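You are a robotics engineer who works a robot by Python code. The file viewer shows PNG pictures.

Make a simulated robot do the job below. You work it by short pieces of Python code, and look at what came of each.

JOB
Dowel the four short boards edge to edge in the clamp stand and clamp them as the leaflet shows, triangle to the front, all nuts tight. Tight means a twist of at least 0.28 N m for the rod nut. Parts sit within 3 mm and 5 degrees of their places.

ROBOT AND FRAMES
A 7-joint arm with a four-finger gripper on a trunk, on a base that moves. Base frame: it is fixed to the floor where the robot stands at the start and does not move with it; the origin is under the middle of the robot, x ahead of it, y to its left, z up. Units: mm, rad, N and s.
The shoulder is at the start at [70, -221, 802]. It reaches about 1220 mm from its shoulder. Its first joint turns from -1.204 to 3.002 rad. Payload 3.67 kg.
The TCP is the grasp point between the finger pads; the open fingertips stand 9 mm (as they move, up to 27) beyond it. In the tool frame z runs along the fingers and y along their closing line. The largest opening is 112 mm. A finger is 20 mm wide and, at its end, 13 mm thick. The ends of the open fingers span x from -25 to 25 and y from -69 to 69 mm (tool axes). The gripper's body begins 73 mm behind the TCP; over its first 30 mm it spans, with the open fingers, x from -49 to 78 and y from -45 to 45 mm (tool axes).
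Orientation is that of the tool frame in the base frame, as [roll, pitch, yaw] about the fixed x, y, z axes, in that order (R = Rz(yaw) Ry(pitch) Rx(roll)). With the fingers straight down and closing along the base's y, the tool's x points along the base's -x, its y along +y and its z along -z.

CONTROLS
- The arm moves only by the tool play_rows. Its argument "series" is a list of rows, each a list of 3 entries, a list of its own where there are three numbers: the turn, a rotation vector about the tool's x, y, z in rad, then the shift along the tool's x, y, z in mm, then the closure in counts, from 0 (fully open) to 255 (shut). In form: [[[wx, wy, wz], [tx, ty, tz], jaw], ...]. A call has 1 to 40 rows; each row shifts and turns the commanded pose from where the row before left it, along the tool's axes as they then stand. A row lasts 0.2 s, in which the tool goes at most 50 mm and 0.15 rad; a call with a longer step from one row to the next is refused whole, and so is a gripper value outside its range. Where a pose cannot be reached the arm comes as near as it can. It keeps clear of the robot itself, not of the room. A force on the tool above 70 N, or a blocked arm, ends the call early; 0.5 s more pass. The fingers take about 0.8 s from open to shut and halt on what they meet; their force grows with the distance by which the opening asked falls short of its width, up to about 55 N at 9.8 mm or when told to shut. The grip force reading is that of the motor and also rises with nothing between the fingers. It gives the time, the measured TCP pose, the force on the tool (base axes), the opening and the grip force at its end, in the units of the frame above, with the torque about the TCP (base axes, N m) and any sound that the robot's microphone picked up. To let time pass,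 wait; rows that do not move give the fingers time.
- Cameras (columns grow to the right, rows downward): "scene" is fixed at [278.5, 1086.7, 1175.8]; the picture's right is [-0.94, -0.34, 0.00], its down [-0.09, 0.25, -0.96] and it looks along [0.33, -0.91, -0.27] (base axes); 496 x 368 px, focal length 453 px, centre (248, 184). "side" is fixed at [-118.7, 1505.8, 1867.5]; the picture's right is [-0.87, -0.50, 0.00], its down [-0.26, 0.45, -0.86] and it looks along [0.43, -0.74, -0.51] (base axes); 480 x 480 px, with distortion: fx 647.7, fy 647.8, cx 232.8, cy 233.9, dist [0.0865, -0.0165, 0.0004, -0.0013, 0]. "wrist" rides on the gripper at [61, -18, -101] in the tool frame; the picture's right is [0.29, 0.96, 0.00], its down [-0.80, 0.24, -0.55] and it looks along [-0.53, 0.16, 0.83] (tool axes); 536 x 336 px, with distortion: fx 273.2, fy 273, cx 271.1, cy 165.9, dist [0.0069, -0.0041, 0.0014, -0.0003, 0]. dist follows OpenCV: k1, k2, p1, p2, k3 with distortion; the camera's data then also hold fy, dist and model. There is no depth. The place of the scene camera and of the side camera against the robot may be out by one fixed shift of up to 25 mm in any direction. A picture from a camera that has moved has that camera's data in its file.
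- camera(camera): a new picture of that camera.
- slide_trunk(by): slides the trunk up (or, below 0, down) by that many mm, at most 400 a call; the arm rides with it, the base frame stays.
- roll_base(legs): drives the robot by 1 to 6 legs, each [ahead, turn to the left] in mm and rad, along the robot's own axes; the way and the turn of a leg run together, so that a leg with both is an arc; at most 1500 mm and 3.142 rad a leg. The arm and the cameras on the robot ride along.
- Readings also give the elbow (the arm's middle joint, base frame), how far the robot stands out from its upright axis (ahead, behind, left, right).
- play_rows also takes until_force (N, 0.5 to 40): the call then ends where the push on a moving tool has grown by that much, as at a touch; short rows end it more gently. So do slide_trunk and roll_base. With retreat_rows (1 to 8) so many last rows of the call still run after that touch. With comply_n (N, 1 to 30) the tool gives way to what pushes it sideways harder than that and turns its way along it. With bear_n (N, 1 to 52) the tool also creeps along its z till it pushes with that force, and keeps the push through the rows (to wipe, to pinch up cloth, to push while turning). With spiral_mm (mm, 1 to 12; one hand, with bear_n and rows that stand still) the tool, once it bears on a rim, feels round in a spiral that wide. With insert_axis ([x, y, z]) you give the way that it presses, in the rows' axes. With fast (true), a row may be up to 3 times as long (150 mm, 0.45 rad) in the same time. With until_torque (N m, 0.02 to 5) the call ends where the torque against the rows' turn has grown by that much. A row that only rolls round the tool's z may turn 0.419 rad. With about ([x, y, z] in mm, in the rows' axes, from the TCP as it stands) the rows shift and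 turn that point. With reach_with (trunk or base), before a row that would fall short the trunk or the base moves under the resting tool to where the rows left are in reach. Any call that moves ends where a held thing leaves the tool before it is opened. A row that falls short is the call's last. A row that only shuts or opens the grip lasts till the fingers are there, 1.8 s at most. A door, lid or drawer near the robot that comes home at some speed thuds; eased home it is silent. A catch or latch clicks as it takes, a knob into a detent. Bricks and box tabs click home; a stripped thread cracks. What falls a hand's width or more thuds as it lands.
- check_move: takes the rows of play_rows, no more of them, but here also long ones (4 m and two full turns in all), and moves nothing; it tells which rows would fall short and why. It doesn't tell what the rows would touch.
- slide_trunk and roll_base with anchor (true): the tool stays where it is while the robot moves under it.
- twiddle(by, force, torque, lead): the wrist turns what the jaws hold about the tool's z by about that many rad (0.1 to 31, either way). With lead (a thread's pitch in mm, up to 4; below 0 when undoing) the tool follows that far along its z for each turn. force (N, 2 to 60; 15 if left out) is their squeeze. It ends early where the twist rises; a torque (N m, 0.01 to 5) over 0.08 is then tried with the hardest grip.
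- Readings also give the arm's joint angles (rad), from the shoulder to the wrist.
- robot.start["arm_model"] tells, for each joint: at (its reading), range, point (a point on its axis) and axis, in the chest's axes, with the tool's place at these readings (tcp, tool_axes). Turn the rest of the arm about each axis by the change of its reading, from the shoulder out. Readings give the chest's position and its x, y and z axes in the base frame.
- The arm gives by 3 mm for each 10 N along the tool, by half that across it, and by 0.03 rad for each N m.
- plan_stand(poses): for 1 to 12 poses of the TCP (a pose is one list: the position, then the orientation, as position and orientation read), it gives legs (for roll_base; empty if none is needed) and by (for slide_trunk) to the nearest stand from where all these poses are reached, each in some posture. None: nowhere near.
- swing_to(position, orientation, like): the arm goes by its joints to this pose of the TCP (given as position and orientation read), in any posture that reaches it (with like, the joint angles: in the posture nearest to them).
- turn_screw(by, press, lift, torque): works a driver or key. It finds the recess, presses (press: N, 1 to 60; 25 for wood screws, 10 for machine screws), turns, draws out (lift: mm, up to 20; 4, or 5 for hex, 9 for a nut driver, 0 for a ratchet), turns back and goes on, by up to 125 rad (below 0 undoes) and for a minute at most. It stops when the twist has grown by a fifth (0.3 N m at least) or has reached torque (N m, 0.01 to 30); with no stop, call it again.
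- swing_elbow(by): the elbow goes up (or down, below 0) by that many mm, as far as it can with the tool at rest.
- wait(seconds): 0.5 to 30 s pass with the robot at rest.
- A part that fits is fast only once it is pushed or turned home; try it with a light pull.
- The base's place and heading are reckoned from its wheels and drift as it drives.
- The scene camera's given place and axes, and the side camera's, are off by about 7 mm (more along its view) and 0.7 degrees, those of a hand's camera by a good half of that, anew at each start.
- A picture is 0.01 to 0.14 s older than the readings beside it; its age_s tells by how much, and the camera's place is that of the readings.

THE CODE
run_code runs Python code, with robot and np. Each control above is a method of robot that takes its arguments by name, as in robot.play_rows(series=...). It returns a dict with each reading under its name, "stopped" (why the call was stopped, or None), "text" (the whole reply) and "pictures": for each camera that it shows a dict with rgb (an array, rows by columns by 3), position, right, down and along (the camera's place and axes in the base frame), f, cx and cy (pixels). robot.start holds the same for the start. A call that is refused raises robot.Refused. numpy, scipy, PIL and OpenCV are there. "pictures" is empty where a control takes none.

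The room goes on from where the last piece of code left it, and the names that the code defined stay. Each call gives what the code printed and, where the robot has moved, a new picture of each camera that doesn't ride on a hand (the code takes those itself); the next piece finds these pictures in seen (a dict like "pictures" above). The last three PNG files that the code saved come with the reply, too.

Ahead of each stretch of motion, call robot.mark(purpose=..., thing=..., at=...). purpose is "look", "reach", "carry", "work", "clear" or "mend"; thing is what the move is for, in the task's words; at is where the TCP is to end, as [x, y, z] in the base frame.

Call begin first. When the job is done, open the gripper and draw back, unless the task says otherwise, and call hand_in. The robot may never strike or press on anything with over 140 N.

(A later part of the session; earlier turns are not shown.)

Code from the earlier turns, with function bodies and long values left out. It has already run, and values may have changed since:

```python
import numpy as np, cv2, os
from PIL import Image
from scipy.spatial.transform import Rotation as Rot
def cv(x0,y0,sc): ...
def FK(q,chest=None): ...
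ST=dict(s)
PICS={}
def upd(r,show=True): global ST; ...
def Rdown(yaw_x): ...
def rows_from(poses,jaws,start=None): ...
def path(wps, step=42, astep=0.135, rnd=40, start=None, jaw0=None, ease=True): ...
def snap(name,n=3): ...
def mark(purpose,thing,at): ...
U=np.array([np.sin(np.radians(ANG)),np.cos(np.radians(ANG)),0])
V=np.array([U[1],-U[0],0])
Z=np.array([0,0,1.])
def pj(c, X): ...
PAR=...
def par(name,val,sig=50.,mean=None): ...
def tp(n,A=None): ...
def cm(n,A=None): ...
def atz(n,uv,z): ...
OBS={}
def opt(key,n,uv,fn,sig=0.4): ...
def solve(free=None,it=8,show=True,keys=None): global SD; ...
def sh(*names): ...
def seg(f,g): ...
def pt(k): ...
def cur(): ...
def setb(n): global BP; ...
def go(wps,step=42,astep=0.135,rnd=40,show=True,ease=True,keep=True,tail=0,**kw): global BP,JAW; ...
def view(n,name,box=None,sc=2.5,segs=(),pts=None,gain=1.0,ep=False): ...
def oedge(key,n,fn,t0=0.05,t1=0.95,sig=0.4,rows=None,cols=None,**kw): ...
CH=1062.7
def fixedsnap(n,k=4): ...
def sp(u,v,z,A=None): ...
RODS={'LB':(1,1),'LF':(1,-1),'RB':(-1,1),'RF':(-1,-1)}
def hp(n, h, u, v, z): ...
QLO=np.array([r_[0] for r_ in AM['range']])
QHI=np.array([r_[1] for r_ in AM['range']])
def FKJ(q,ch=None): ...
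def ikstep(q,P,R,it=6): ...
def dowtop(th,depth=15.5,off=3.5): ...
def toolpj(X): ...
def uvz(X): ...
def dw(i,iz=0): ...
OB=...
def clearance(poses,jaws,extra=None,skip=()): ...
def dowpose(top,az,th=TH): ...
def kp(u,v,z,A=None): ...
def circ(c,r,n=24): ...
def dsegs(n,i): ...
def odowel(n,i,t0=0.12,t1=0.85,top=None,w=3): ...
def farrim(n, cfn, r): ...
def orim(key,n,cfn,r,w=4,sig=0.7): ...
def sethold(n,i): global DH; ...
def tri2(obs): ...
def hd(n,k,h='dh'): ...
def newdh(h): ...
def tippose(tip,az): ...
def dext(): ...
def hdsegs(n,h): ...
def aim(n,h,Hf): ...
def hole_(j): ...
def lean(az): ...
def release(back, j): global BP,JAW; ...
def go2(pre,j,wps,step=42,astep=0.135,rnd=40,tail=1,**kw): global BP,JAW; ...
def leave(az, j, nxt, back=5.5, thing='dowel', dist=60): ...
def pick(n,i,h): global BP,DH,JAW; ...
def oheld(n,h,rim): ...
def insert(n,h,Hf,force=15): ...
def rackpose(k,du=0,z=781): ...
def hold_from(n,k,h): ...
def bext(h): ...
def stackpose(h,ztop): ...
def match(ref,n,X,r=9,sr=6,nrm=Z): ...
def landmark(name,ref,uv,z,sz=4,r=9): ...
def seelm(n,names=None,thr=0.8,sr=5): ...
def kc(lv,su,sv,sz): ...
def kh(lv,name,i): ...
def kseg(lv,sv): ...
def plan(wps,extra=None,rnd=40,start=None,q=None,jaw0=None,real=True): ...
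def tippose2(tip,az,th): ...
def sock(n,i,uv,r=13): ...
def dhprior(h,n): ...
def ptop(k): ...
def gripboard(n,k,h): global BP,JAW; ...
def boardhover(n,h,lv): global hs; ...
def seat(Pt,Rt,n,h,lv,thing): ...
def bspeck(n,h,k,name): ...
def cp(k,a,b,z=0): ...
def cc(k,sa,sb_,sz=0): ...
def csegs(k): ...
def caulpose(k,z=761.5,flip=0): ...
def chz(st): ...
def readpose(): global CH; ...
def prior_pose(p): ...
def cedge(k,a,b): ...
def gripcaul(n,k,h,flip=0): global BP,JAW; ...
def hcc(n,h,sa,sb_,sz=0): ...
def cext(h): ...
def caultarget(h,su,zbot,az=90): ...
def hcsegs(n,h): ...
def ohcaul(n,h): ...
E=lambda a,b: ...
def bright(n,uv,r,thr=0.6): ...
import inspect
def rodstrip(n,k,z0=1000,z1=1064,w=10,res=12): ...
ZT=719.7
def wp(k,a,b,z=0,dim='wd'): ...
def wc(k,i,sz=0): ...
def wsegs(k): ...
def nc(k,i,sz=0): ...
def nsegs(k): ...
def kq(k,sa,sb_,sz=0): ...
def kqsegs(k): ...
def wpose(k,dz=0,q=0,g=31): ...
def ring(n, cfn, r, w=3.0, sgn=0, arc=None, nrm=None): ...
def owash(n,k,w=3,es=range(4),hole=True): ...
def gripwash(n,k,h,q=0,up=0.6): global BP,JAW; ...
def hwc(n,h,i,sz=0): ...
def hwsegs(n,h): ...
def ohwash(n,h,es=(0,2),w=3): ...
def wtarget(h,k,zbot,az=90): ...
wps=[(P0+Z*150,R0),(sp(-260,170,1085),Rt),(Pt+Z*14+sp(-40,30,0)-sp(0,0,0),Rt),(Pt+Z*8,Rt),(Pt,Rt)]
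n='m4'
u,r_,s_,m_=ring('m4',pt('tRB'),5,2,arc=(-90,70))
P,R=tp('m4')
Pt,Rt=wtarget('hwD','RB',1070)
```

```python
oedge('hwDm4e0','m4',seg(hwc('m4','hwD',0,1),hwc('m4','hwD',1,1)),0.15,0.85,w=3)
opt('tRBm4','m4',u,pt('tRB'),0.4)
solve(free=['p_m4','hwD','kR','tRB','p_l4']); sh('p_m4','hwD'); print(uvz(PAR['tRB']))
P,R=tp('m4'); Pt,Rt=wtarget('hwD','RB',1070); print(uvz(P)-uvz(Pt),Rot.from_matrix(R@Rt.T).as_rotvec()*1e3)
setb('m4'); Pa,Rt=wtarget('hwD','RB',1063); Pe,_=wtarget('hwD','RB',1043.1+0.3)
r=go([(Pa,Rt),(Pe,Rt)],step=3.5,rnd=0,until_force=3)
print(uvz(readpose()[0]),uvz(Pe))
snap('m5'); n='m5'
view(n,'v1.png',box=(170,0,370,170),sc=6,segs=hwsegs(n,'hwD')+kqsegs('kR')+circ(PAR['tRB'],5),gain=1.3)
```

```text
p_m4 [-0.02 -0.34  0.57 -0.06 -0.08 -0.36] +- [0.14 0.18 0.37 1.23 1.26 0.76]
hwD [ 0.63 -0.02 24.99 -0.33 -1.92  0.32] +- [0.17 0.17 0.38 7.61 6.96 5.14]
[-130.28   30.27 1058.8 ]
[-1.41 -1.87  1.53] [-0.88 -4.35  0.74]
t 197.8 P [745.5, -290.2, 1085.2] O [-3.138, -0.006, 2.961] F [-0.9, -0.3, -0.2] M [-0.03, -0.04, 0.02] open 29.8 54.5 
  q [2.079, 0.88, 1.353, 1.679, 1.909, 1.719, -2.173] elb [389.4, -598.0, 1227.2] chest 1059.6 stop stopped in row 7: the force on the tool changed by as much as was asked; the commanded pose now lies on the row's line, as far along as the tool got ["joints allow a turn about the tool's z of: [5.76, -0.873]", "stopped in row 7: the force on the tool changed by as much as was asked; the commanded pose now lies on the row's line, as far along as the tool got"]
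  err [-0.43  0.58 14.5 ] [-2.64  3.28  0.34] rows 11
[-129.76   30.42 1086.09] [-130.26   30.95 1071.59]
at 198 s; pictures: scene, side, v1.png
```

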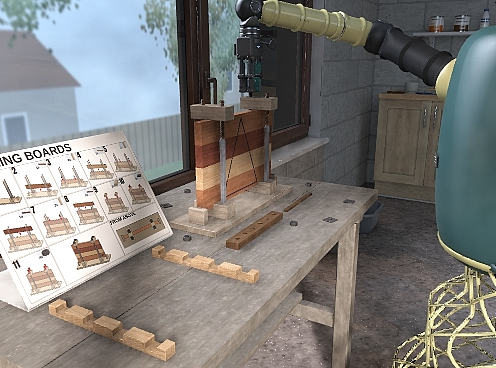

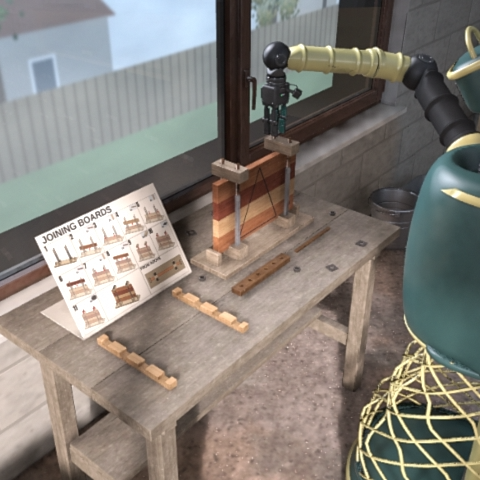

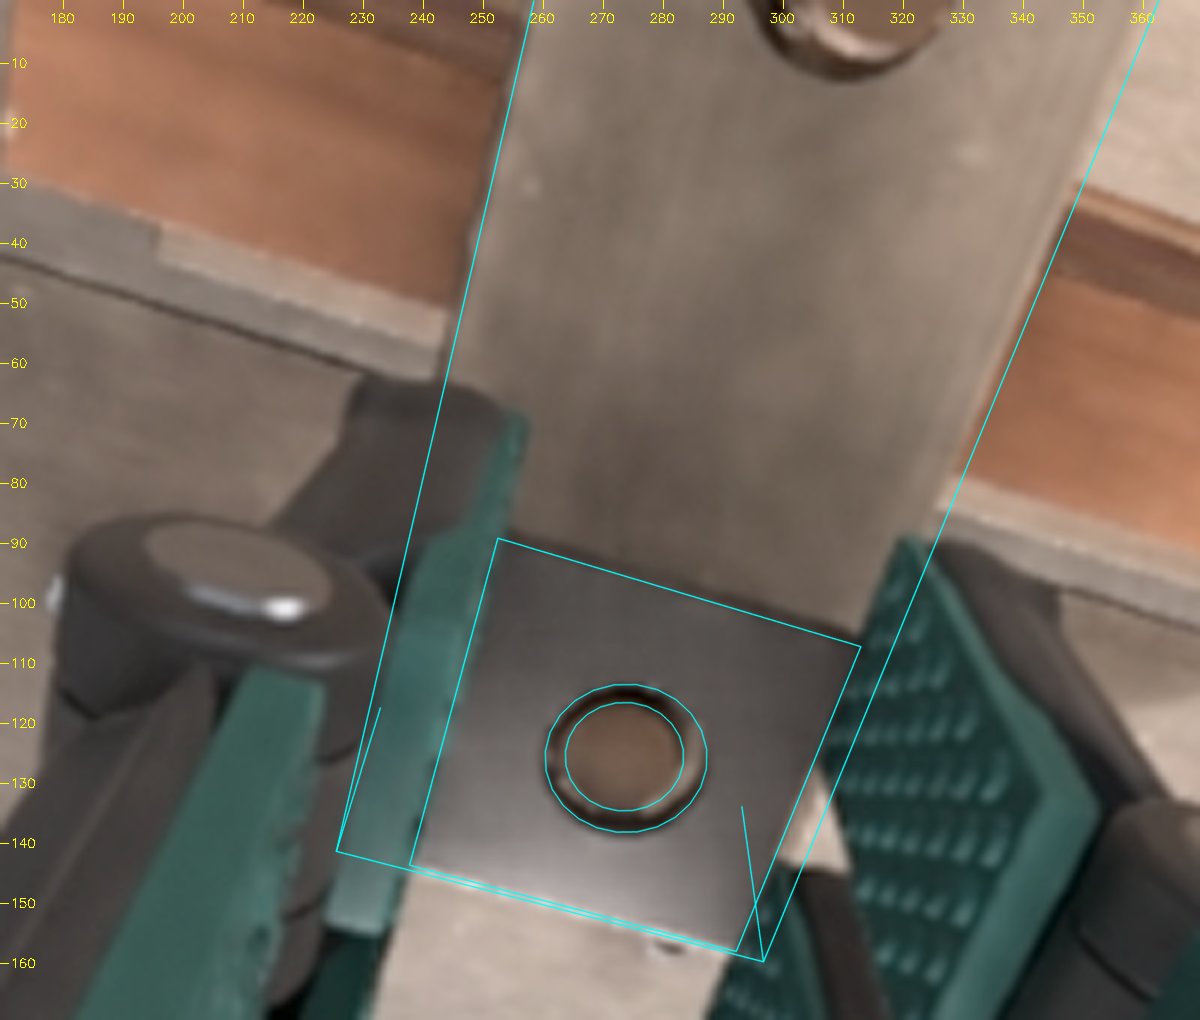

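```python
n='m5'
def regR(n,tail=(346,530)):
    oedge(n+'e1',n,kseg(3,1),0.02,0.98,cols=(180,240),w=4); oedge(n+'e1b',n,kseg(3,1),0.02,0.98,cols=(335,530),w=4)
    oedge(n+'e2b',n,kseg(3,-1),0.02,0.98,cols=(352,530),w=4)
    oedge(n+'e3',n,seg(kc(3,-1,1,0),kc(3,-1,-1,0)),0.1,0.9,w=4)
    oedge(n+'k1',n,seg(kq('kR',1,1),kq('kR',-1,1)),0.02,0.98,rows=(4,85),w=4); oedge(n+'k2',n,seg(kq('kR',1,-1),kq('kR',-1,-1)),0.02,0.98,rows=(4,58),w=4)
regR(n); solve(free=['p_m5']); sh('p_m5')
u,r_,s_,m_=ring(n,pt('tRB'),5,1.5,sgn=-1); print(u,u-pj(cm(n),PAR['tRB'])[0],r_,s_,m_)
print('washer top',uvz(hp(n,'hwD',0,0,0)(PAR)),'rod',uvz(PAR['tRB']),uvz(atz(n,u,1058.8)))
u2,r_,s_,m_=ring(n,hp(n,'hwD',0,0,0),6.75,1.5,sgn=1); print(u2,u2-pj(cm(n),hp(n,'hwD',0,0,0)(PAR))[0],r_,s_,m_)
view(n,'v1.png',box=(250,102,300,150),sc=18,gain=1.8)
view(n,'v2.png',box=(250,102,300,150),sc=18,gain=1.8,segs=hwsegs(n,'hwD')+circ(PAR['tRB'],5)+circ(PAR['tRB']-Z*2.7,6))
print(r['text'])
```

```text
p_m5 [-0.64  0.33  1.52 -0.06  0.56  0.5 ] +- [0.15 0.1  0.29 1.21 1.27 0.82]
[272.54 126.37] [-0.25  0.74] 5.13493498914574 0.13392729494938838 40
washer top [-130.13   28.96 1062.11] rod [-130.28   30.27 1058.8 ] [-130.28   30.7  1058.8 ]
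[273.66 126.81] [-0.19  0.59] 6.834487836255931 0.0753168420448187 44
time: 197.8
position: [745.5, -290.2, 1085.2]
orientation: [-3.138, -0.006, 2.961]
force: [-0.9, -0.3, -0.2]
moment: [-0.03, -0.04, 0.02]
opening: 29.8
grip_force: 54.5
joint angles: [2.079, 0.88, 1.353, 1.679, 1.909, 1.719, -2.173]
elbow: [389.4, -598.0, 1227.2]
joints allow a turn about the tool's z of: [5.76, -0.873]
trunk travel left (down, up): [-508.0, 332.0]
robot x, y, heading: [3.7, -1.3, -0.004]
stands out: [805.0, 280.0, 300.0, 689.0]
chest position: [-1.3, -0.8, 1059.6]
chest axes: [[1.0, 0.0, -0.0003], [0.0, 1.0, 0.0005], [0.0003, -0.0005, 1.0]]
stopped in row 7: the force on the tool changed by as much as was asked; the commanded pose now lies on the row's line, as far along as the tool got
at 198 s; pictures: v1.png, v2.png
```

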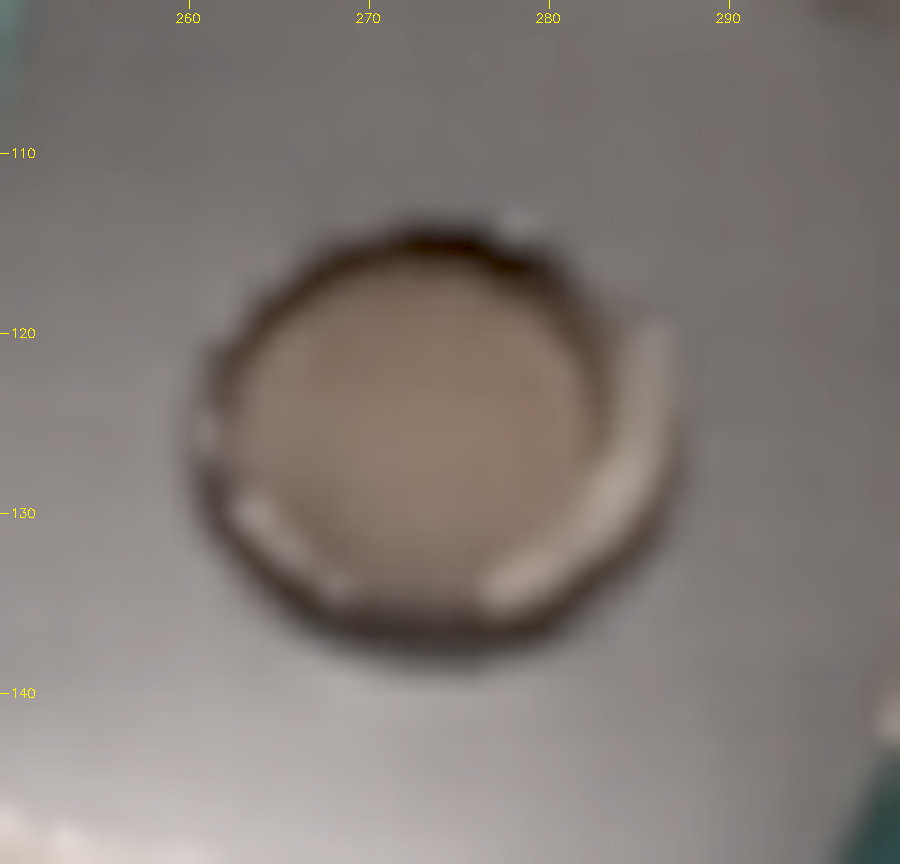

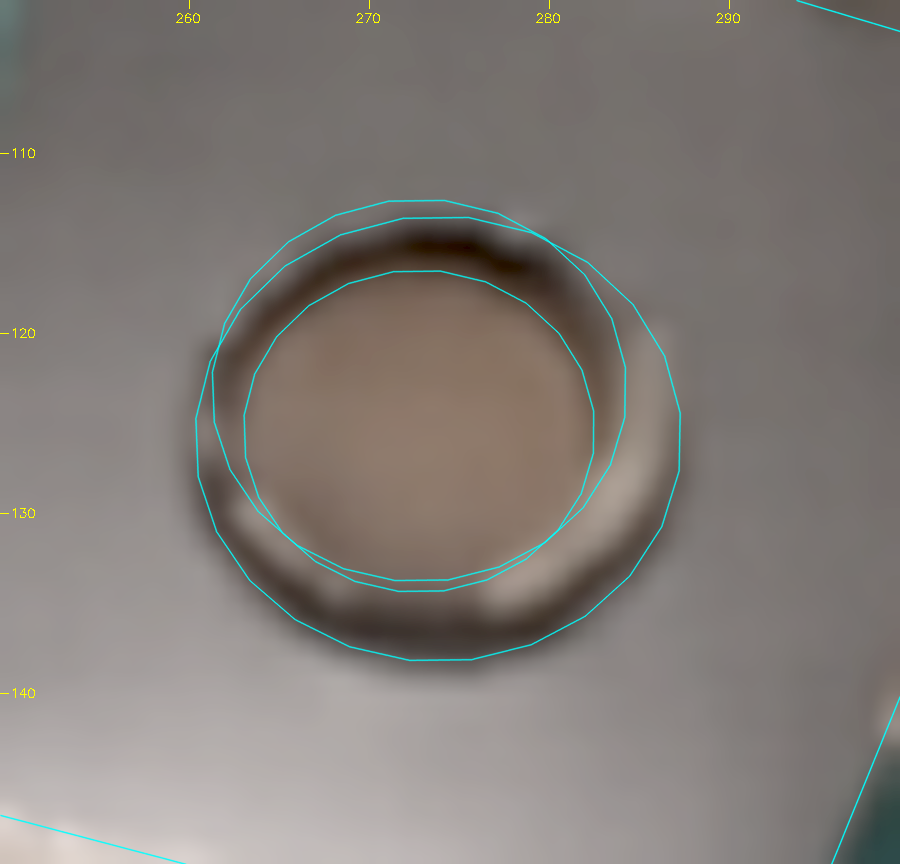

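```python
setb('m5'); P,R=cur(); d=1.4*V-0.15*U
dz=hp('m5','hwD',0,0,0)(PAR)[2]-PAR['wd'][1]-1043.1-0.2
r=go([(P+d+Z*0.4,R),(P+d-Z*1.5,R)],step=1.2,rnd=0,ease=False,until_force=3)
if not r['stopped']: r=go([(P+d-Z*dz,R)],step=3.5,until_force=3)
print(uvz(readpose()[0]),uvz(P+d-Z*dz))
snap('m6'); n='m6'
view(n,'v1.png',box=(170,0,370,170),sc=6,segs=hwsegs(n,'hwD')+kqsegs('kR')+circ(PAR['tRB'],5),gain=1.3)
```

```text
t 198.9 P [746.3, -289.7, 1083.6] O [-3.138, -0.006, 2.961] F [-0.2, -0.4, 0.0] M [-0.03, 0.0, -0.02] open 29.8 54.6 
  q [2.075, 0.88, 1.353, 1.676, 1.908, 1.717, -2.176] elb [389.4, -598.0, 1227.2] chest 1059.6 stop None ["joints allow a turn about the tool's z of: [5.76, -0.873]"]
  err [ 0.54  0.43 -1.43] [ 0.94  0.13 -0.68] rows 3
t 200.5 P [746.5, -289.5, 1071.5] O [-3.14, -0.006, 2.961] F [0.1, 0.8, 2.7] M [0.1, 0.05, -0.04] open 29.8 54.7 
  q [2.065, 0.885, 1.346, 1.688, 1.899, 1.7, -2.175] elb [387.1, -600.9, 1222.4] chest 1059.7 stop None ["joints allow a turn about the tool's z of: [5.76, -0.873]"]
  err [0.72 0.71 0.58] [ 2.12 -0.67  0.56] rows 7
[-129.34   31.7  1072.07] [-130.17   31.12 1071.49]
at 201 s; pictures: scene, side, v1.png
```

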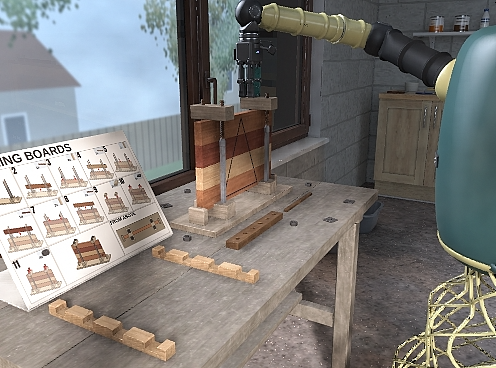

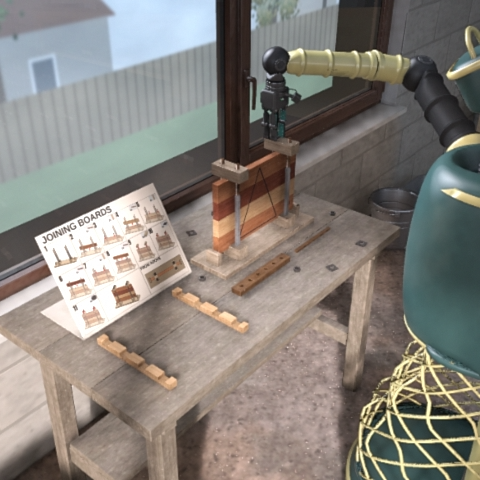

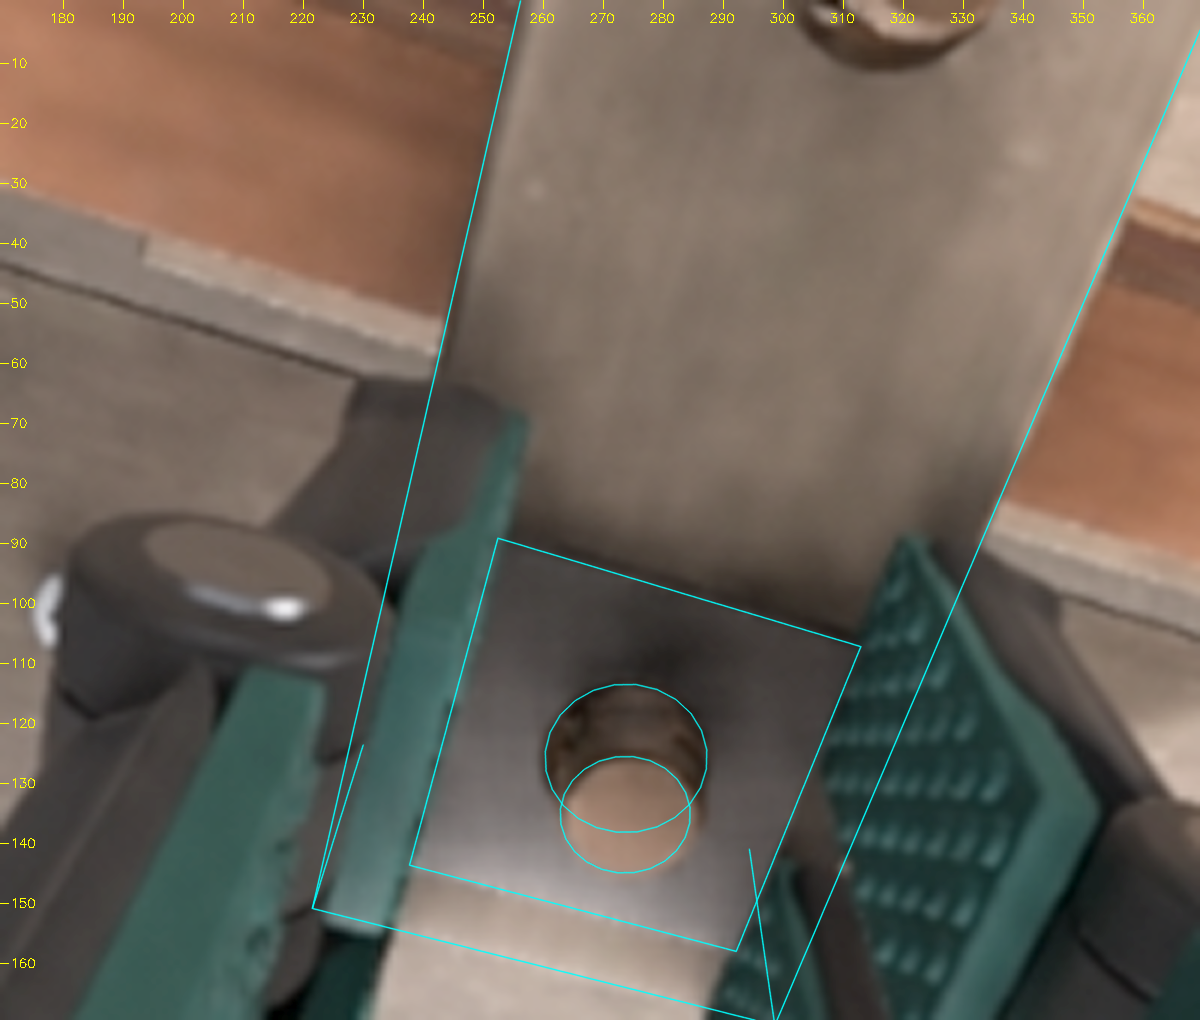

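```python
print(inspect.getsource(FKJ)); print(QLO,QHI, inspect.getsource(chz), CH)
def armgap(q,ch=None):
    _,_,pts=FK(q,[0.1,0,ch or CH]); t=np.linspace(0,1,30)[:,None]
    X=np.vstack([pts[3]+(pts[4]-pts[3])*t[::3],pts[4]+(pts[5]-pts[4])*t]); Y=uvz(X)
    d={k:np.linalg.norm(np.maximum(np.maximum(np.array(b[0::2])-Y,Y-np.array(b[1::2])),0),axis=1).min() for k,b in OB.items() if k in('stack','caulL','caulR','leaf')}
    for k,(su,sv) in RODS.items(): d[k]=np.hypot(np.maximum(np.hypot(Y[:,0]-su*130,Y[:,1]-sv*30)-11,0),np.maximum(Y[:,2]-1060,0)).min()
    k=min(d,key=d.get); return round(d[k]),k
def nullwalk(q,P,R,ds):
    _,_,pts,J=FKJ(q); nv=np.linalg.svd(J)[2][-1]; 
    if FKJ(q+nv*1e-3)[2][3][2]<pts[3][2]: nv=-nv
    return ikstep(q+nv*ds,P,R,3)
for name,P in(('wC',np.array([954.4,-93.5,747])),('nutB',np.array([956.7,-246.3,748]))):
  for ch in(1060,1200):
    CH0=CH; CH=ch
    R=Rdown(170); q=ikstep(np.array([1.62,.81,1.26,1.04,1.74,1.36,-2.5]),P,R,20)
    for i in range(22):
        if i%3==0: print(name,ch,q,FKJ(q)[2][3].round(),armgap(q),np.minimum(q-QLO,QHI-q).min().round(2))
        q=nullwalk(q,P,R,0.12)
    CH=CH0
fixedsnap('m6')
_,_,pts=FK(ST['joint angles'])
view('Dm6','v1.png',box=(230,20,480,180),sc=5,segs=[(pts[3],pts[4]),(pts[4],pts[5]),(pts[4]+Z*35,pts[5]+Z*35),(pts[4]-Z*35,pts[5]-Z*35)])
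view('Sm1','v2.png',box=(200,50,450,140),sc=5,segs=(lambda pts:[(pts[3],pts[4]),(pts[4],pts[5]),(pts[4]+Z*35,pts[5]+Z*35),(pts[4]-Z*35,pts[5]-Z*35)])(FK(PICS['m1']['st']['joint angles'],PICS['m1']['st']['chest position'])[2]))
```

```text
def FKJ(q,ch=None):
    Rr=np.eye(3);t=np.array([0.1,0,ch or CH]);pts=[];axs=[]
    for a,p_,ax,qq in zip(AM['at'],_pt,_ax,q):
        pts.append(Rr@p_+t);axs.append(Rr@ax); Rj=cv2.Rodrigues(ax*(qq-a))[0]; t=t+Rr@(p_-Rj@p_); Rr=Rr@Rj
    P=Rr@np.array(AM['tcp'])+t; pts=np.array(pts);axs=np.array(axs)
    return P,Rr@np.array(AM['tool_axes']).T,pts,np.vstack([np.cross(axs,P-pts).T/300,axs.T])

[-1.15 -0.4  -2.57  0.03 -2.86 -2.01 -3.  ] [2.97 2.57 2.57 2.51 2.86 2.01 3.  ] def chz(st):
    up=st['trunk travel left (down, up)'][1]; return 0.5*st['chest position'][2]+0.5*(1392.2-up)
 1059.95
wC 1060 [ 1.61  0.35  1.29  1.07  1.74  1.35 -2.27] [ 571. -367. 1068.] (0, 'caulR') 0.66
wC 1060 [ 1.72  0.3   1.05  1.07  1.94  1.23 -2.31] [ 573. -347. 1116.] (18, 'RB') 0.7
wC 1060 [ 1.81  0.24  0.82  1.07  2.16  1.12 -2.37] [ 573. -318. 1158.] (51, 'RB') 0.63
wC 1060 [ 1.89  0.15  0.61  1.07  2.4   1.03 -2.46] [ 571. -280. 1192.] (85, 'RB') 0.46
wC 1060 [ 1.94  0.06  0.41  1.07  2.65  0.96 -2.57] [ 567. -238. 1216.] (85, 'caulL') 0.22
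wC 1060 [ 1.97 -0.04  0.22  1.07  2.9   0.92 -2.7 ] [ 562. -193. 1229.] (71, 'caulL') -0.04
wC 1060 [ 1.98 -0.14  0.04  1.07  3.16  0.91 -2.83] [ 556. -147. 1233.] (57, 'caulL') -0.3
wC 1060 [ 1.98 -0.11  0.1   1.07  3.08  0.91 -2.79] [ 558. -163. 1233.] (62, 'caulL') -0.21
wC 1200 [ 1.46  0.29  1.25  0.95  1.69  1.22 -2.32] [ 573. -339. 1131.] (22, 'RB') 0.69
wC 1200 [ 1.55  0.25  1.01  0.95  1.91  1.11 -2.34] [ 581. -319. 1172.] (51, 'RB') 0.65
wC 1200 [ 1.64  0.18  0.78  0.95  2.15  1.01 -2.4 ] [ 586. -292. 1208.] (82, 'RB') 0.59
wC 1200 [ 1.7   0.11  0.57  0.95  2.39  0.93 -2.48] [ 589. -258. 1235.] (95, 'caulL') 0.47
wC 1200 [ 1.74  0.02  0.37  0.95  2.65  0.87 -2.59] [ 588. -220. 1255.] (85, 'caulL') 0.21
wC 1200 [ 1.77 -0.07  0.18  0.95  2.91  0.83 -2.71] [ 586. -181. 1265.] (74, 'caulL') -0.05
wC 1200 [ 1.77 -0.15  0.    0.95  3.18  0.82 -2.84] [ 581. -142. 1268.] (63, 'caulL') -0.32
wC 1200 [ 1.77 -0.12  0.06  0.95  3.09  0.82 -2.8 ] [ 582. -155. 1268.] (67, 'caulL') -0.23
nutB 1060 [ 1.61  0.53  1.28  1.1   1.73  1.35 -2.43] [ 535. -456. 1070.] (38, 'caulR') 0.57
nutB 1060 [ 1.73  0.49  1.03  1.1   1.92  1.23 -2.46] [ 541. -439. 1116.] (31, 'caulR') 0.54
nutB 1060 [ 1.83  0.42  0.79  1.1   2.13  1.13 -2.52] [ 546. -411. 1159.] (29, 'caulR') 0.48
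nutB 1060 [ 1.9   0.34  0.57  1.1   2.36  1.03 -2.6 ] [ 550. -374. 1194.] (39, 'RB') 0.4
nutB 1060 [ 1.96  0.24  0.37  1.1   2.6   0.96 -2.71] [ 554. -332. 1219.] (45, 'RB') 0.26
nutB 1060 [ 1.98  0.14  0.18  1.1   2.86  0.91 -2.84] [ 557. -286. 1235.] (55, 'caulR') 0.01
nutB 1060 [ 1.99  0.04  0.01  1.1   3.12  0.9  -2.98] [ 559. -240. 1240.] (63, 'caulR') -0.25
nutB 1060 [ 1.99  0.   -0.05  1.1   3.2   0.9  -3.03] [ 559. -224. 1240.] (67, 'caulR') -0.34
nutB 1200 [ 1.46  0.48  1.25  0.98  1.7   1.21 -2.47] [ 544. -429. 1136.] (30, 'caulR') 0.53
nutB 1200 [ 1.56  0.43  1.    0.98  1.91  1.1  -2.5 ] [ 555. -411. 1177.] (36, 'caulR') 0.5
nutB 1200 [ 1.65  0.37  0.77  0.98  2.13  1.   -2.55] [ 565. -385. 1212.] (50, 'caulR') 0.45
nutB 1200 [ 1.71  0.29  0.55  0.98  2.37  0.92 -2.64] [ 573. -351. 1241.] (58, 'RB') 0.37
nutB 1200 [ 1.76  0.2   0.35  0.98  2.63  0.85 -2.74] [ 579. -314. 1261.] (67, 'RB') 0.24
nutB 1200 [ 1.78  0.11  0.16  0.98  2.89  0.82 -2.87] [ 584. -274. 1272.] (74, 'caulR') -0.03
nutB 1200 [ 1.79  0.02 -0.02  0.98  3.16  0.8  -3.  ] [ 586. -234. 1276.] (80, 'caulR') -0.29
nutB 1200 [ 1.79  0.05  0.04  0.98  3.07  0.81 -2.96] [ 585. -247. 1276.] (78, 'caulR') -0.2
at 201 s; pictures: v1.png, v2.png
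```

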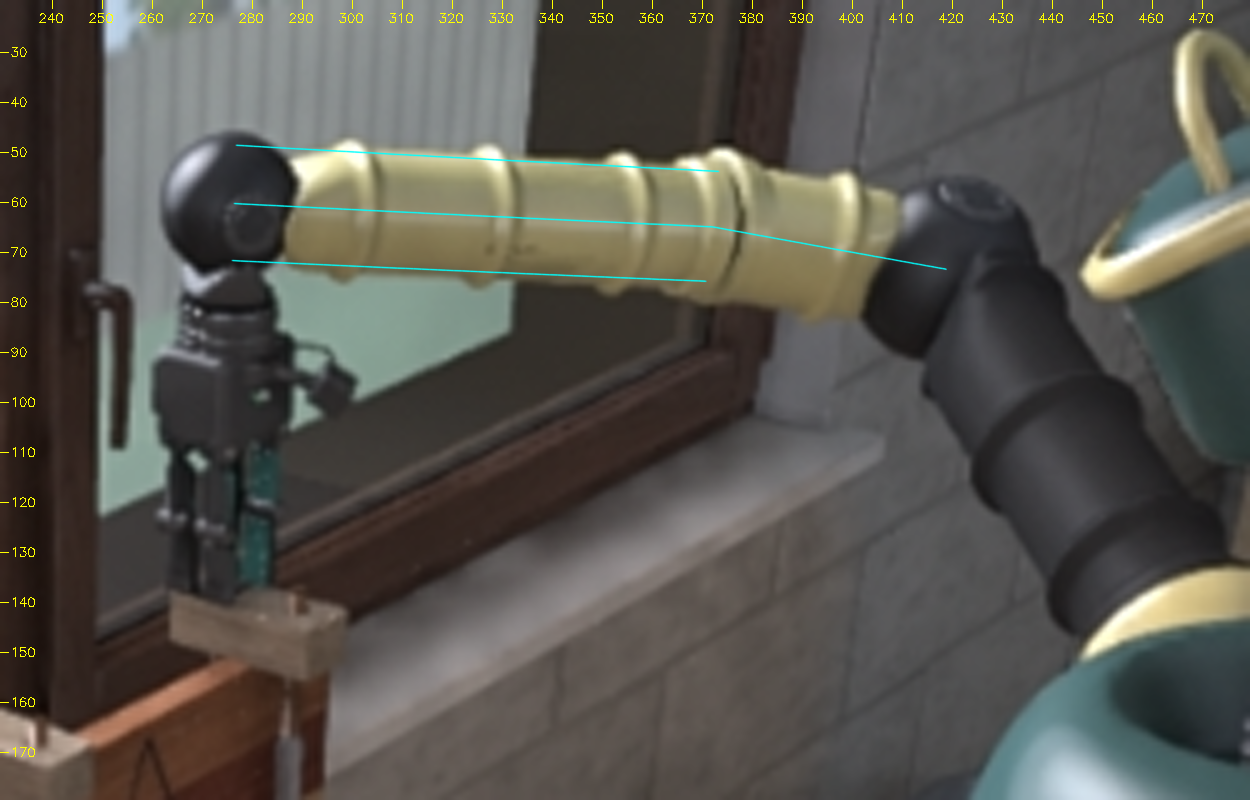

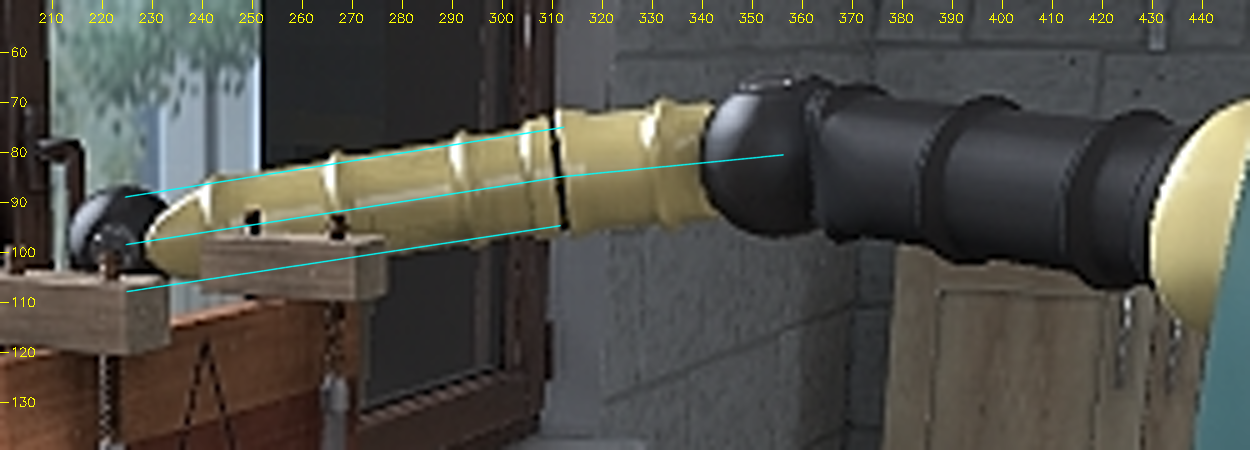

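```python
CH0=CH
for name,P,az in(('nutB',np.array([956.7,-246.3,748]),170),('wC',np.array([954.4,-93.5,747]),170),('nutC',np.array([773.2,124,748]),170)):
  for ch in(1260,1320,1380):
    CH=ch
    R=Rdown(az); q=ikstep(np.array([1.62,.81,1.26,1.04,1.74,1.36,-2.5]),P,R,20); o=[]
    for i in range(19):
        if i%3==0: o.append((int(FKJ(q)[2][3][2]),round(q[2],2),round(q[4],2),armgap(q)[0]))
        q=nullwalk(q,P,R,0.12)
    print(name,ch,round(q[3],2),[tuple(float(x) for x in a) for a in o])
CH=CH0
# washer azimuths from earlier pictures
view('k1','v1.png',box=(120,185,175,235),sc=14,pts=[PAR['wA']],gain=1.3)
view('d4','v2.png',box=(0,140,40,185),sc=14,pts=[PAR['wB']],gain=1.3)
view('Dm6','v3.png',box=(280,195,380,285),sc=11,pts=[PAR['wB'],PAR['wA'],PAR['nutA']],gain=1.2)
```

```text
nutB 1260 0.89 [(1160.0, 1.24, 1.7, 27.0), (1197.0, 0.99, 1.92, 41.0), (1228.0, 0.76, 2.15, 53.0), (1252.0, 0.54, 2.39, 62.0), (1270.0, 0.34, 2.65, 72.0), (1279.0, 0.15, 2.92, 77.0), (1281.0, -0.03, 3.19, 83.0)]
nutB 1320 0.77 [(1181.0, 1.24, 1.71, 28.0), (1212.0, 0.99, 1.94, 43.0), (1238.0, 0.76, 2.18, 54.0), (1258.0, 0.54, 2.43, 64.0), (1272.0, 0.33, 2.69, 72.0), (1279.0, 0.13, 2.96, 78.0), (1280.0, -0.06, 3.23, 84.0)]
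nutB 1380 0.6 [(1197.0, 1.25, 1.73, 27.0), (1219.0, 1.0, 1.97, 39.0), (1238.0, 0.76, 2.22, 51.0), (1252.0, 0.54, 2.48, 61.0), (1262.0, 0.32, 2.75, 68.0), (1267.0, 0.1, 3.01, 74.0), (1267.0, 0.03, 3.1, 75.0)]
wC 1260 0.86 [(1154.0, 1.23, 1.69, 40.0), (1190.0, 0.99, 1.91, 67.0), (1221.0, 0.77, 2.15, 95.0), (1245.0, 0.55, 2.41, 92.0), (1262.0, 0.35, 2.67, 84.0), (1271.0, 0.16, 2.93, 74.0), (1273.0, -0.03, 3.2, 64.0)]
wC 1320 0.73 [(1174.0, 1.23, 1.69, 58.0), (1204.0, 0.99, 1.93, 83.0), (1229.0, 0.76, 2.18, 94.0), (1249.0, 0.54, 2.43, 88.0), (1262.0, 0.33, 2.7, 80.0), (1269.0, 0.13, 2.97, 71.0), (1270.0, 0.06, 3.06, 68.0)]
wC 1380 0.53 [(1189.0, 1.23, 1.71, 72.0), (1209.0, 0.99, 1.96, 84.0), (1226.0, 0.75, 2.21, 84.0), (1239.0, 0.52, 2.48, 79.0), (1248.0, 0.3, 2.74, 73.0), (1253.0, 0.08, 3.01, 65.0), (1253.0, 0.01, 3.1, 63.0)]
nutC 1260 1.32 [(1184.0, 1.14, 1.57, 0.0), (1242.0, 0.92, 1.77, 14.0), (1290.0, 0.73, 1.99, 38.0), (1325.0, 0.56, 2.23, 48.0), (1347.0, 0.42, 2.49, 56.0), (1360.0, 0.29, 2.76, 56.0), (1365.0, 0.18, 3.03, 56.0)]
nutC 1320 1.23 [(1205.0, 1.11, 1.54, 4.0), (1258.0, 0.9, 1.74, 21.0), (1302.0, 0.7, 1.97, 41.0), (1334.0, 0.53, 2.22, 50.0), (1355.0, 0.38, 2.48, 56.0), (1366.0, 0.25, 2.76, 56.0), (1371.0, 0.13, 3.03, 56.0)]
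nutC 1380 1.13 [(1226.0, 1.09, 1.52, 10.0), (1273.0, 0.87, 1.74, 29.0), (1312.0, 0.67, 1.97, 44.0), (1340.0, 0.49, 2.23, 53.0), (1358.0, 0.34, 2.5, 56.0), (1368.0, 0.2, 2.77, 56.0), (1373.0, 0.07, 3.05, 56.0)]
at 201 s; pictures: v1.png, v2.png, v3.png
```

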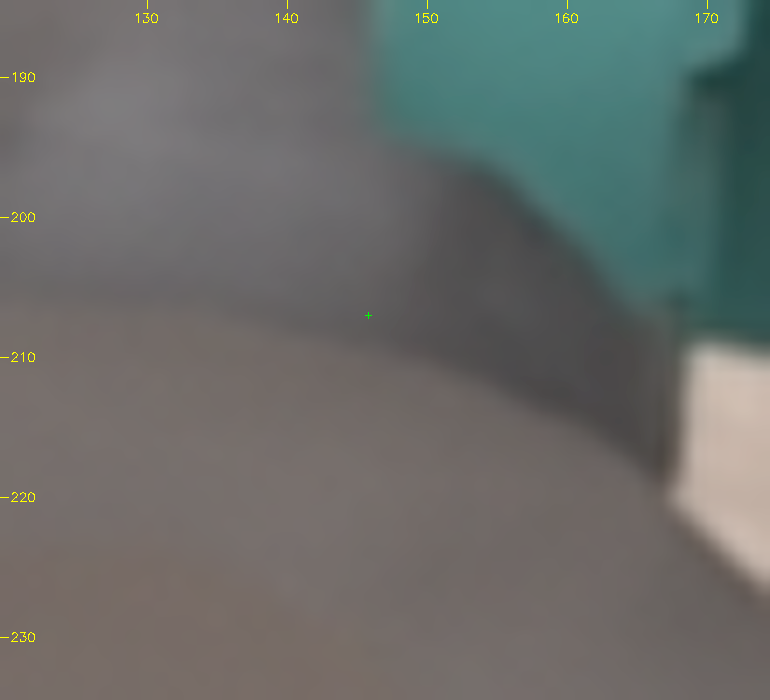

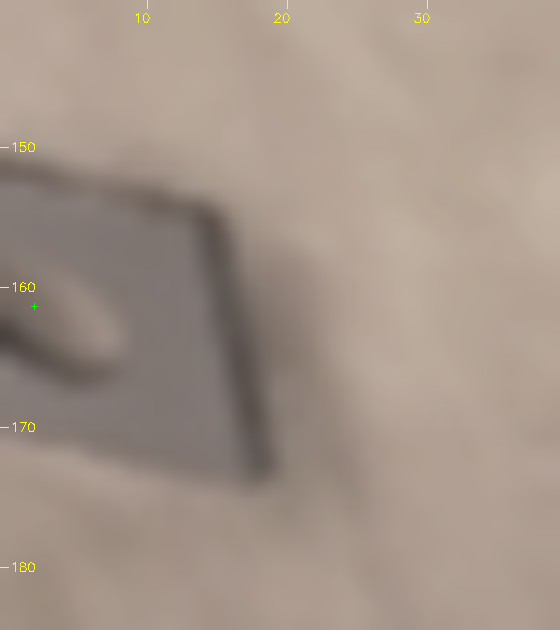

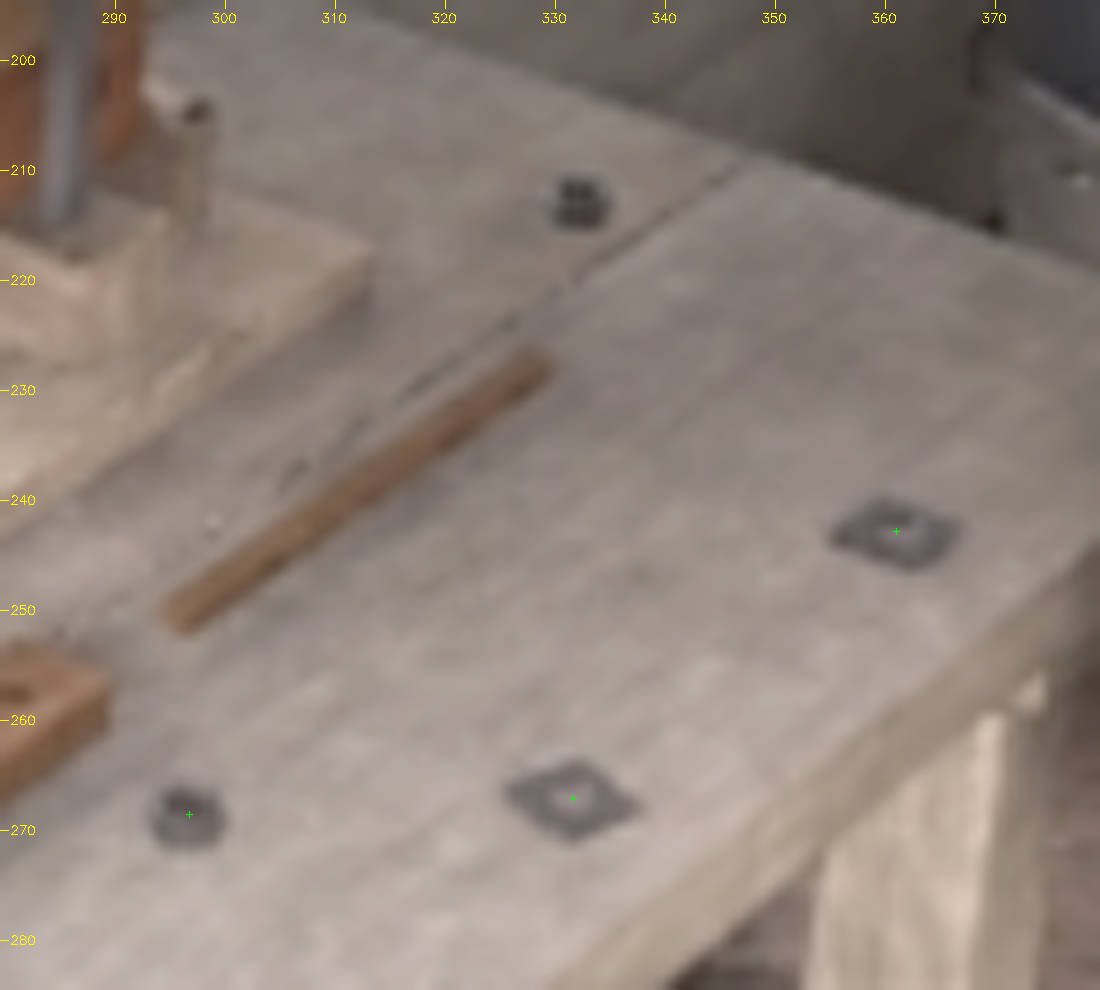

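```python
c=cv(280,195,11)
def initw(k,n,xy,c,sig=0.6):
    X=atz(n,[c(*p) for p in xy],ZT+3); m=X.mean(0); a=np.angle(np.sum(np.exp(4j*np.arctan2(*(X-m)[:,1::-1].T))))/4+np.pi/4
    a=(np.degrees(a)-125)%90+125; print(k,m,a,np.linalg.norm(X-np.roll(X,1,0),axis=1)); return m,a
m,a=initw('WB','Dm6',[(828,540),(884,497),(964,523),(912,573)],c); par('WB',[PAR['wB'][0],PAR['wB'][1],np.radians(a)*1e3],[4,4,150])
m,a=initw('WA','Dm6',[(503,793),(578,759),(643,806),(574,843)],c); par('WA',[PAR['wA'][0],PAR['wA'][1],np.radians(a)*1e3],[4,4,150])
view('d4','v1.png',box=(0,140,40,185),sc=14,segs=wsegs('WB'),gain=1.3)
view('f3','v2.png',box=(390,95,440,140),sc=14,segs=wsegs('WA'),gain=1.3)
ims=[]
for n in['b0','d4','b6','a8','m4','l3']:
    u=pj(cm(n),PAR['wC'])[0]; print(n,u)
    if 0<u[0]<536 and 0<u[1]<336:
        view(n,'t.png',box=(u[0]-22,u[1]-22,u[0]+22,u[1]+22),sc=8,pts=[PAR['wC']],gain=1.3); im=np.zeros((360,360,3),np.uint8); t=np.array(Image.open('t.png')); im[:t.shape[0],:t.shape[1]]=t[:360,:360]; ims.append(im)
Image.fromarray(np.hstack(ims[:4])).save('v3.png')
```

```text
WB [ 421.34 -314.61  722.7 ] 171.70163516824553 [29.06 32.84 26.44 35.49]
WA [ 450.44 -129.8   722.7 ] 155.30336630572822 [30.64 29.66 28.78 29.11]
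b0 [530.98   8.98]
d4 [516.09  15.57]
b6 [364.38  84.71]
a8 [500.69  12.28]
m4 [356.91 155.98]
l3 [347.88 163.12]
at 201 s; pictures: v2.png, t.png, v3.png
```

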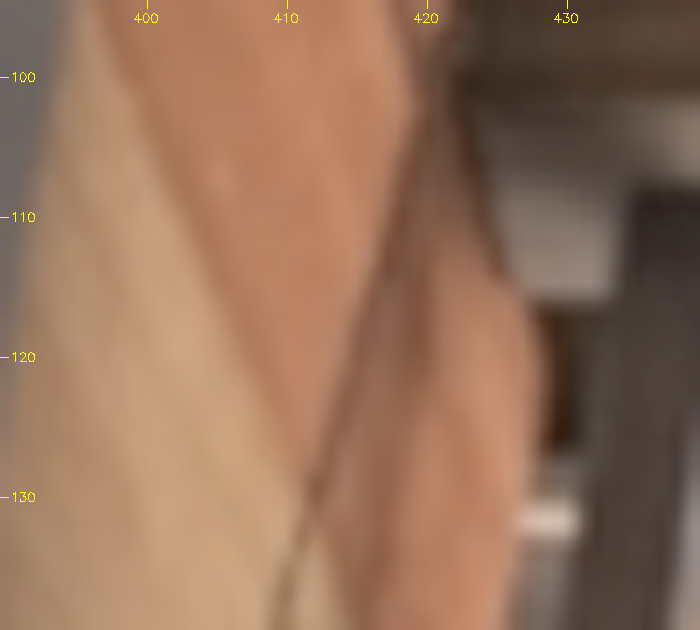

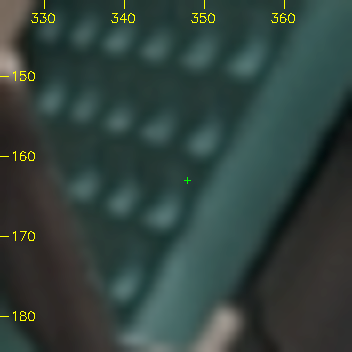

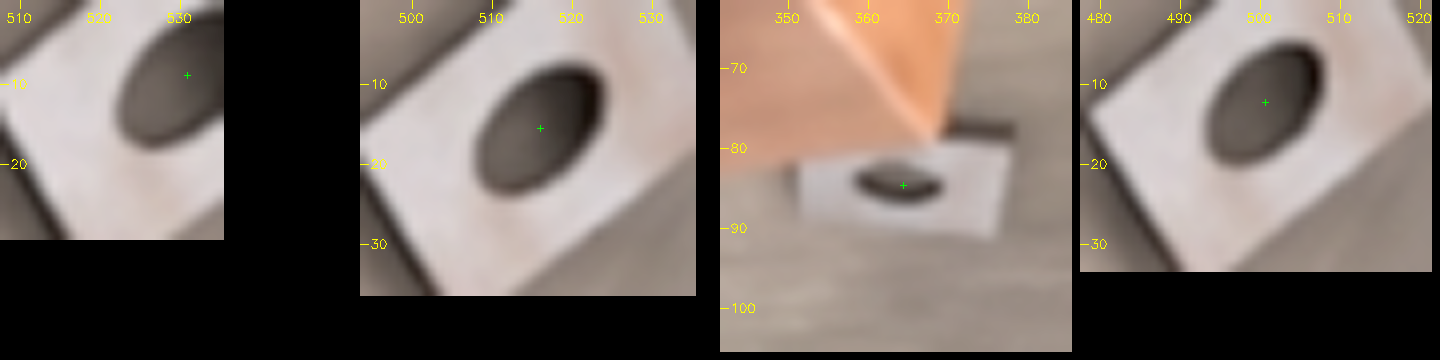

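```python
X=atz('b6',[(351.3,77.5),(378,79.7),(376,91),(351.5,88.3)],ZT+3); d=X[2]-X[3]; print(np.degrees(np.arctan2(d[1],d[0])))
X=atz('a8',[(478.7,13.7),(491,33),(498,0)],ZT+3); d=X[1]-X[0]; e=X[2]-X[0]; print(np.degrees(np.arctan2(d[1],d[0])),np.degrees(np.arctan2(e[1],e[0])))
X=atz('d4',[(-0.5,152.3),(13.3,155.3),(16.5,173.7),(0,170.3)],ZT+3); print([np.degrees(np.arctan2(*(X[i+1]-X[i])[1::-1])) for i in range(3)])
def plan2(wps,rnd=40,start=None,q=None,jaw0=None,extra=None,skip0=0):
    poses,jaws=path(wps,step=15,astep=0.06,rnd=rnd,ease=False,start=start,jaw0=jaw0)
    print('clear',clearance(poses[skip0:],jaws[skip0:],extra),'of',len(poses)-skip0)
    q=np.array(ST['joint angles'] if q is None else q); Q=[];a=[]
    for P,R in poses: q=ikstep(q,P,R,2); Q.append(q); a.append(armgap(q))
    Q=np.array(Q); print('arm',min(a),'margins',np.minimum(Q-QLO,QHI-Q).min(0),'end',q,'elbow',FKJ(q)[2][3].round())
    if start is None:
        poses,jaws=path(wps,step=100,astep=0.3,rnd=rnd,ease=False); print(robot.check_move(series=rows_from(poses,jaws))['text'])
    return q
P0,R0=cur(); Pw,Rw=wpose('WB',45); print(uvz(Pw))
wps=[(P0+Z*50,R0,163),(sp(-125,-150,1115),Rw,163),(Pw+Z*140,Rw,163),(Pw,Rw,163)]
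q=plan2(wps,jaw0=163,skip0=2)
```

```text
52.80331360040477
-34.81674199226502 46.6407004415918
[np.float64(-9.660830939114161), np.float64(-103.45917993840483), np.float64(170.55660354116068)]
[-212.93 -283.09  791.16]
clear {'RB': (31.5, 0), 'RF': (34.7, 6)} of 38
arm (236, 'caulR') margins [ 0.77  1.15  1.16 -0.04  0.83  0.25  0.82] end [ 1.87  1.41  1.11  2.54  1.46  1.44 -1.87] elbow [ 186. -729. 1079.]
would fall short: row 5, 6 (row 5: joint 4 at its end (1 is at the shoulder); short by 25.0 mm and 0.0 rad; the last pose is in reach with the trunk moved by 100.0 mm; with reach_with the robot looks for a place from which the rows are in reach)
at 201 s; pictures: scene, side
```

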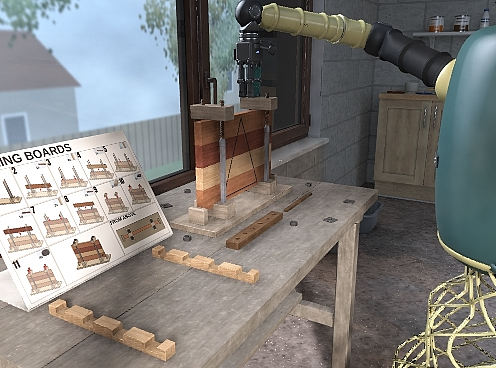

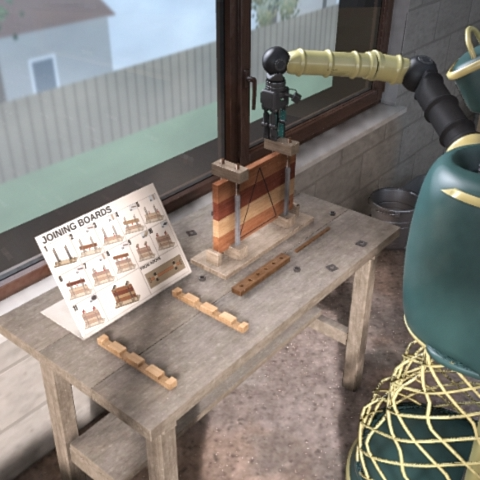

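```python
par('WC',[PAR['wC'][0],PAR['wC'][1],np.radians(141)*1e3],[3,3,150]); PAR['WB'][2]=np.radians(168.5)*1e3
Pw,Rw=wpose('WB',45)
CH0=CH; CH=CH0+200
wps=[(sp(-150,-120,1120),Rw,163),(sp(-200,-245,900),Rw,163),(Pw,Rw,163)]
q=plan2(wps,jaw0=163,start=(P0+Z*200,R0),rnd=100)
q=plan2([(Pw-Z*45,Rw)],start=(Pw,Rw),q=q)
Pt,Rt=wtarget('hwD','RF',1070)
q=plan2([(Pw+Z*30,Rw),(sp(-190,-210,930),Rw),(sp(-140,-120,1120),Rt),(Pt+Z*14-V*25,Rt),(Pt,Rt)],start=(Pw-Z*45,Rw),q=q,rnd=60)
CH=CH0
```

```text
clear {} of 40
arm (208, 'caulR') margins [0.91 1.28 1.22 0.1  0.97 0.32 0.85] end [ 1.54  1.27  0.93  2.38  1.04  1.13 -1.7 ] elbow [ 253. -709. 1232.]
clear {'table': (0.0, 3)} of 4
arm (236, 'caulR') margins [1.45 1.31 1.65 0.15 1.84 0.89 1.31] end [ 1.47  1.22  0.9   2.32  0.97  1.07 -1.67] elbow [ 273. -699. 1217.]
clear {'table': (14.1, 0), 'caulR': (28.1, 33), 'RB': (32.7, 33), 'RF': (13.7, 33)} of 34
arm (195, 'caulR') margins [0.99 1.27 1.31 0.1  1.1  0.49 0.96] end [ 1.92  0.99  1.25  1.95  1.74  1.48 -2.04] elbow [ 368. -638. 1358.]
at 201 s; pictures: none, as the robot has not moved
```

```python
P0,R0=cur(); mark('clear','square washer',P0+Z*200)
r=robot.play_rows(series=release(0.7,163)); upd(r); JAW=163; BP=None
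snap('m7')
r=robot.slide_trunk(by=200); upd(r); BP=None; CH=chz(ST); print(CH)
fixedsnap('m8')
print(robot.check_move(series=rows_from(*path(wps,step=100,astep=0.3,rnd=100,ease=False)))['text'])
mark('reach','square washer',wpose('WB')[0])
go(wps,rnd=100,tail=1)
snap('n1'); fixedsnap('n1'); n='n1'
view(n,'v1.png',segs=wsegs('WB'))
view('m7','v2.png',box=(170,0,370,170),sc=5,gain=1.3)
```

```text
t 201.2 P [746.4, -289.3, 1071.2] O [-3.141, -0.008, 2.962] F [0.6, 0.0, 1.3] M [-0.03, 0.02, -0.01] open 40.2 0.0 
  q [2.065, 0.885, 1.346, 1.688, 1.901, 1.7, -2.173] elb [387.1, -600.9, 1222.4] chest 1059.5 stop None ["joints allow a turn about the tool's z of: [5.76, -0.873]"]
t 204.2 P [747.9, -290.8, 1270.2] O [-3.141, -0.008, 2.962] F [0.8, -0.4, -0.1] M [0.0, -0.02, 0.0] open 40.2 0.2 
  q [2.066, 0.885, 1.344, 1.688, 1.902, 1.7, -2.175] elb [387.7, -603.5, 1421.1] chest 1258.3 stop None []
1259.25
every row is in reach
t 207.8 P [422.4, -318.6, 789.3] O [3.138, 0.004, 2.943] F [-0.9, -0.1, -0.2] M [0.01, -0.04, 0.0] open 40.2 0.1 
  q [1.573, 1.267, 0.894, 2.384, 1.04, 1.124, -1.702] elb [249.8, -708.2, 1232.8] chest 1257.0 stop None ["joints allow a turn about the tool's z of: [4.712, -4.189]"]
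  err [ 0.9  -2.95 -0.51] [ 1.82 -4.94  1.77] rows 17
at 208 s; pictures: scene, side, v1.png, v2.png
```

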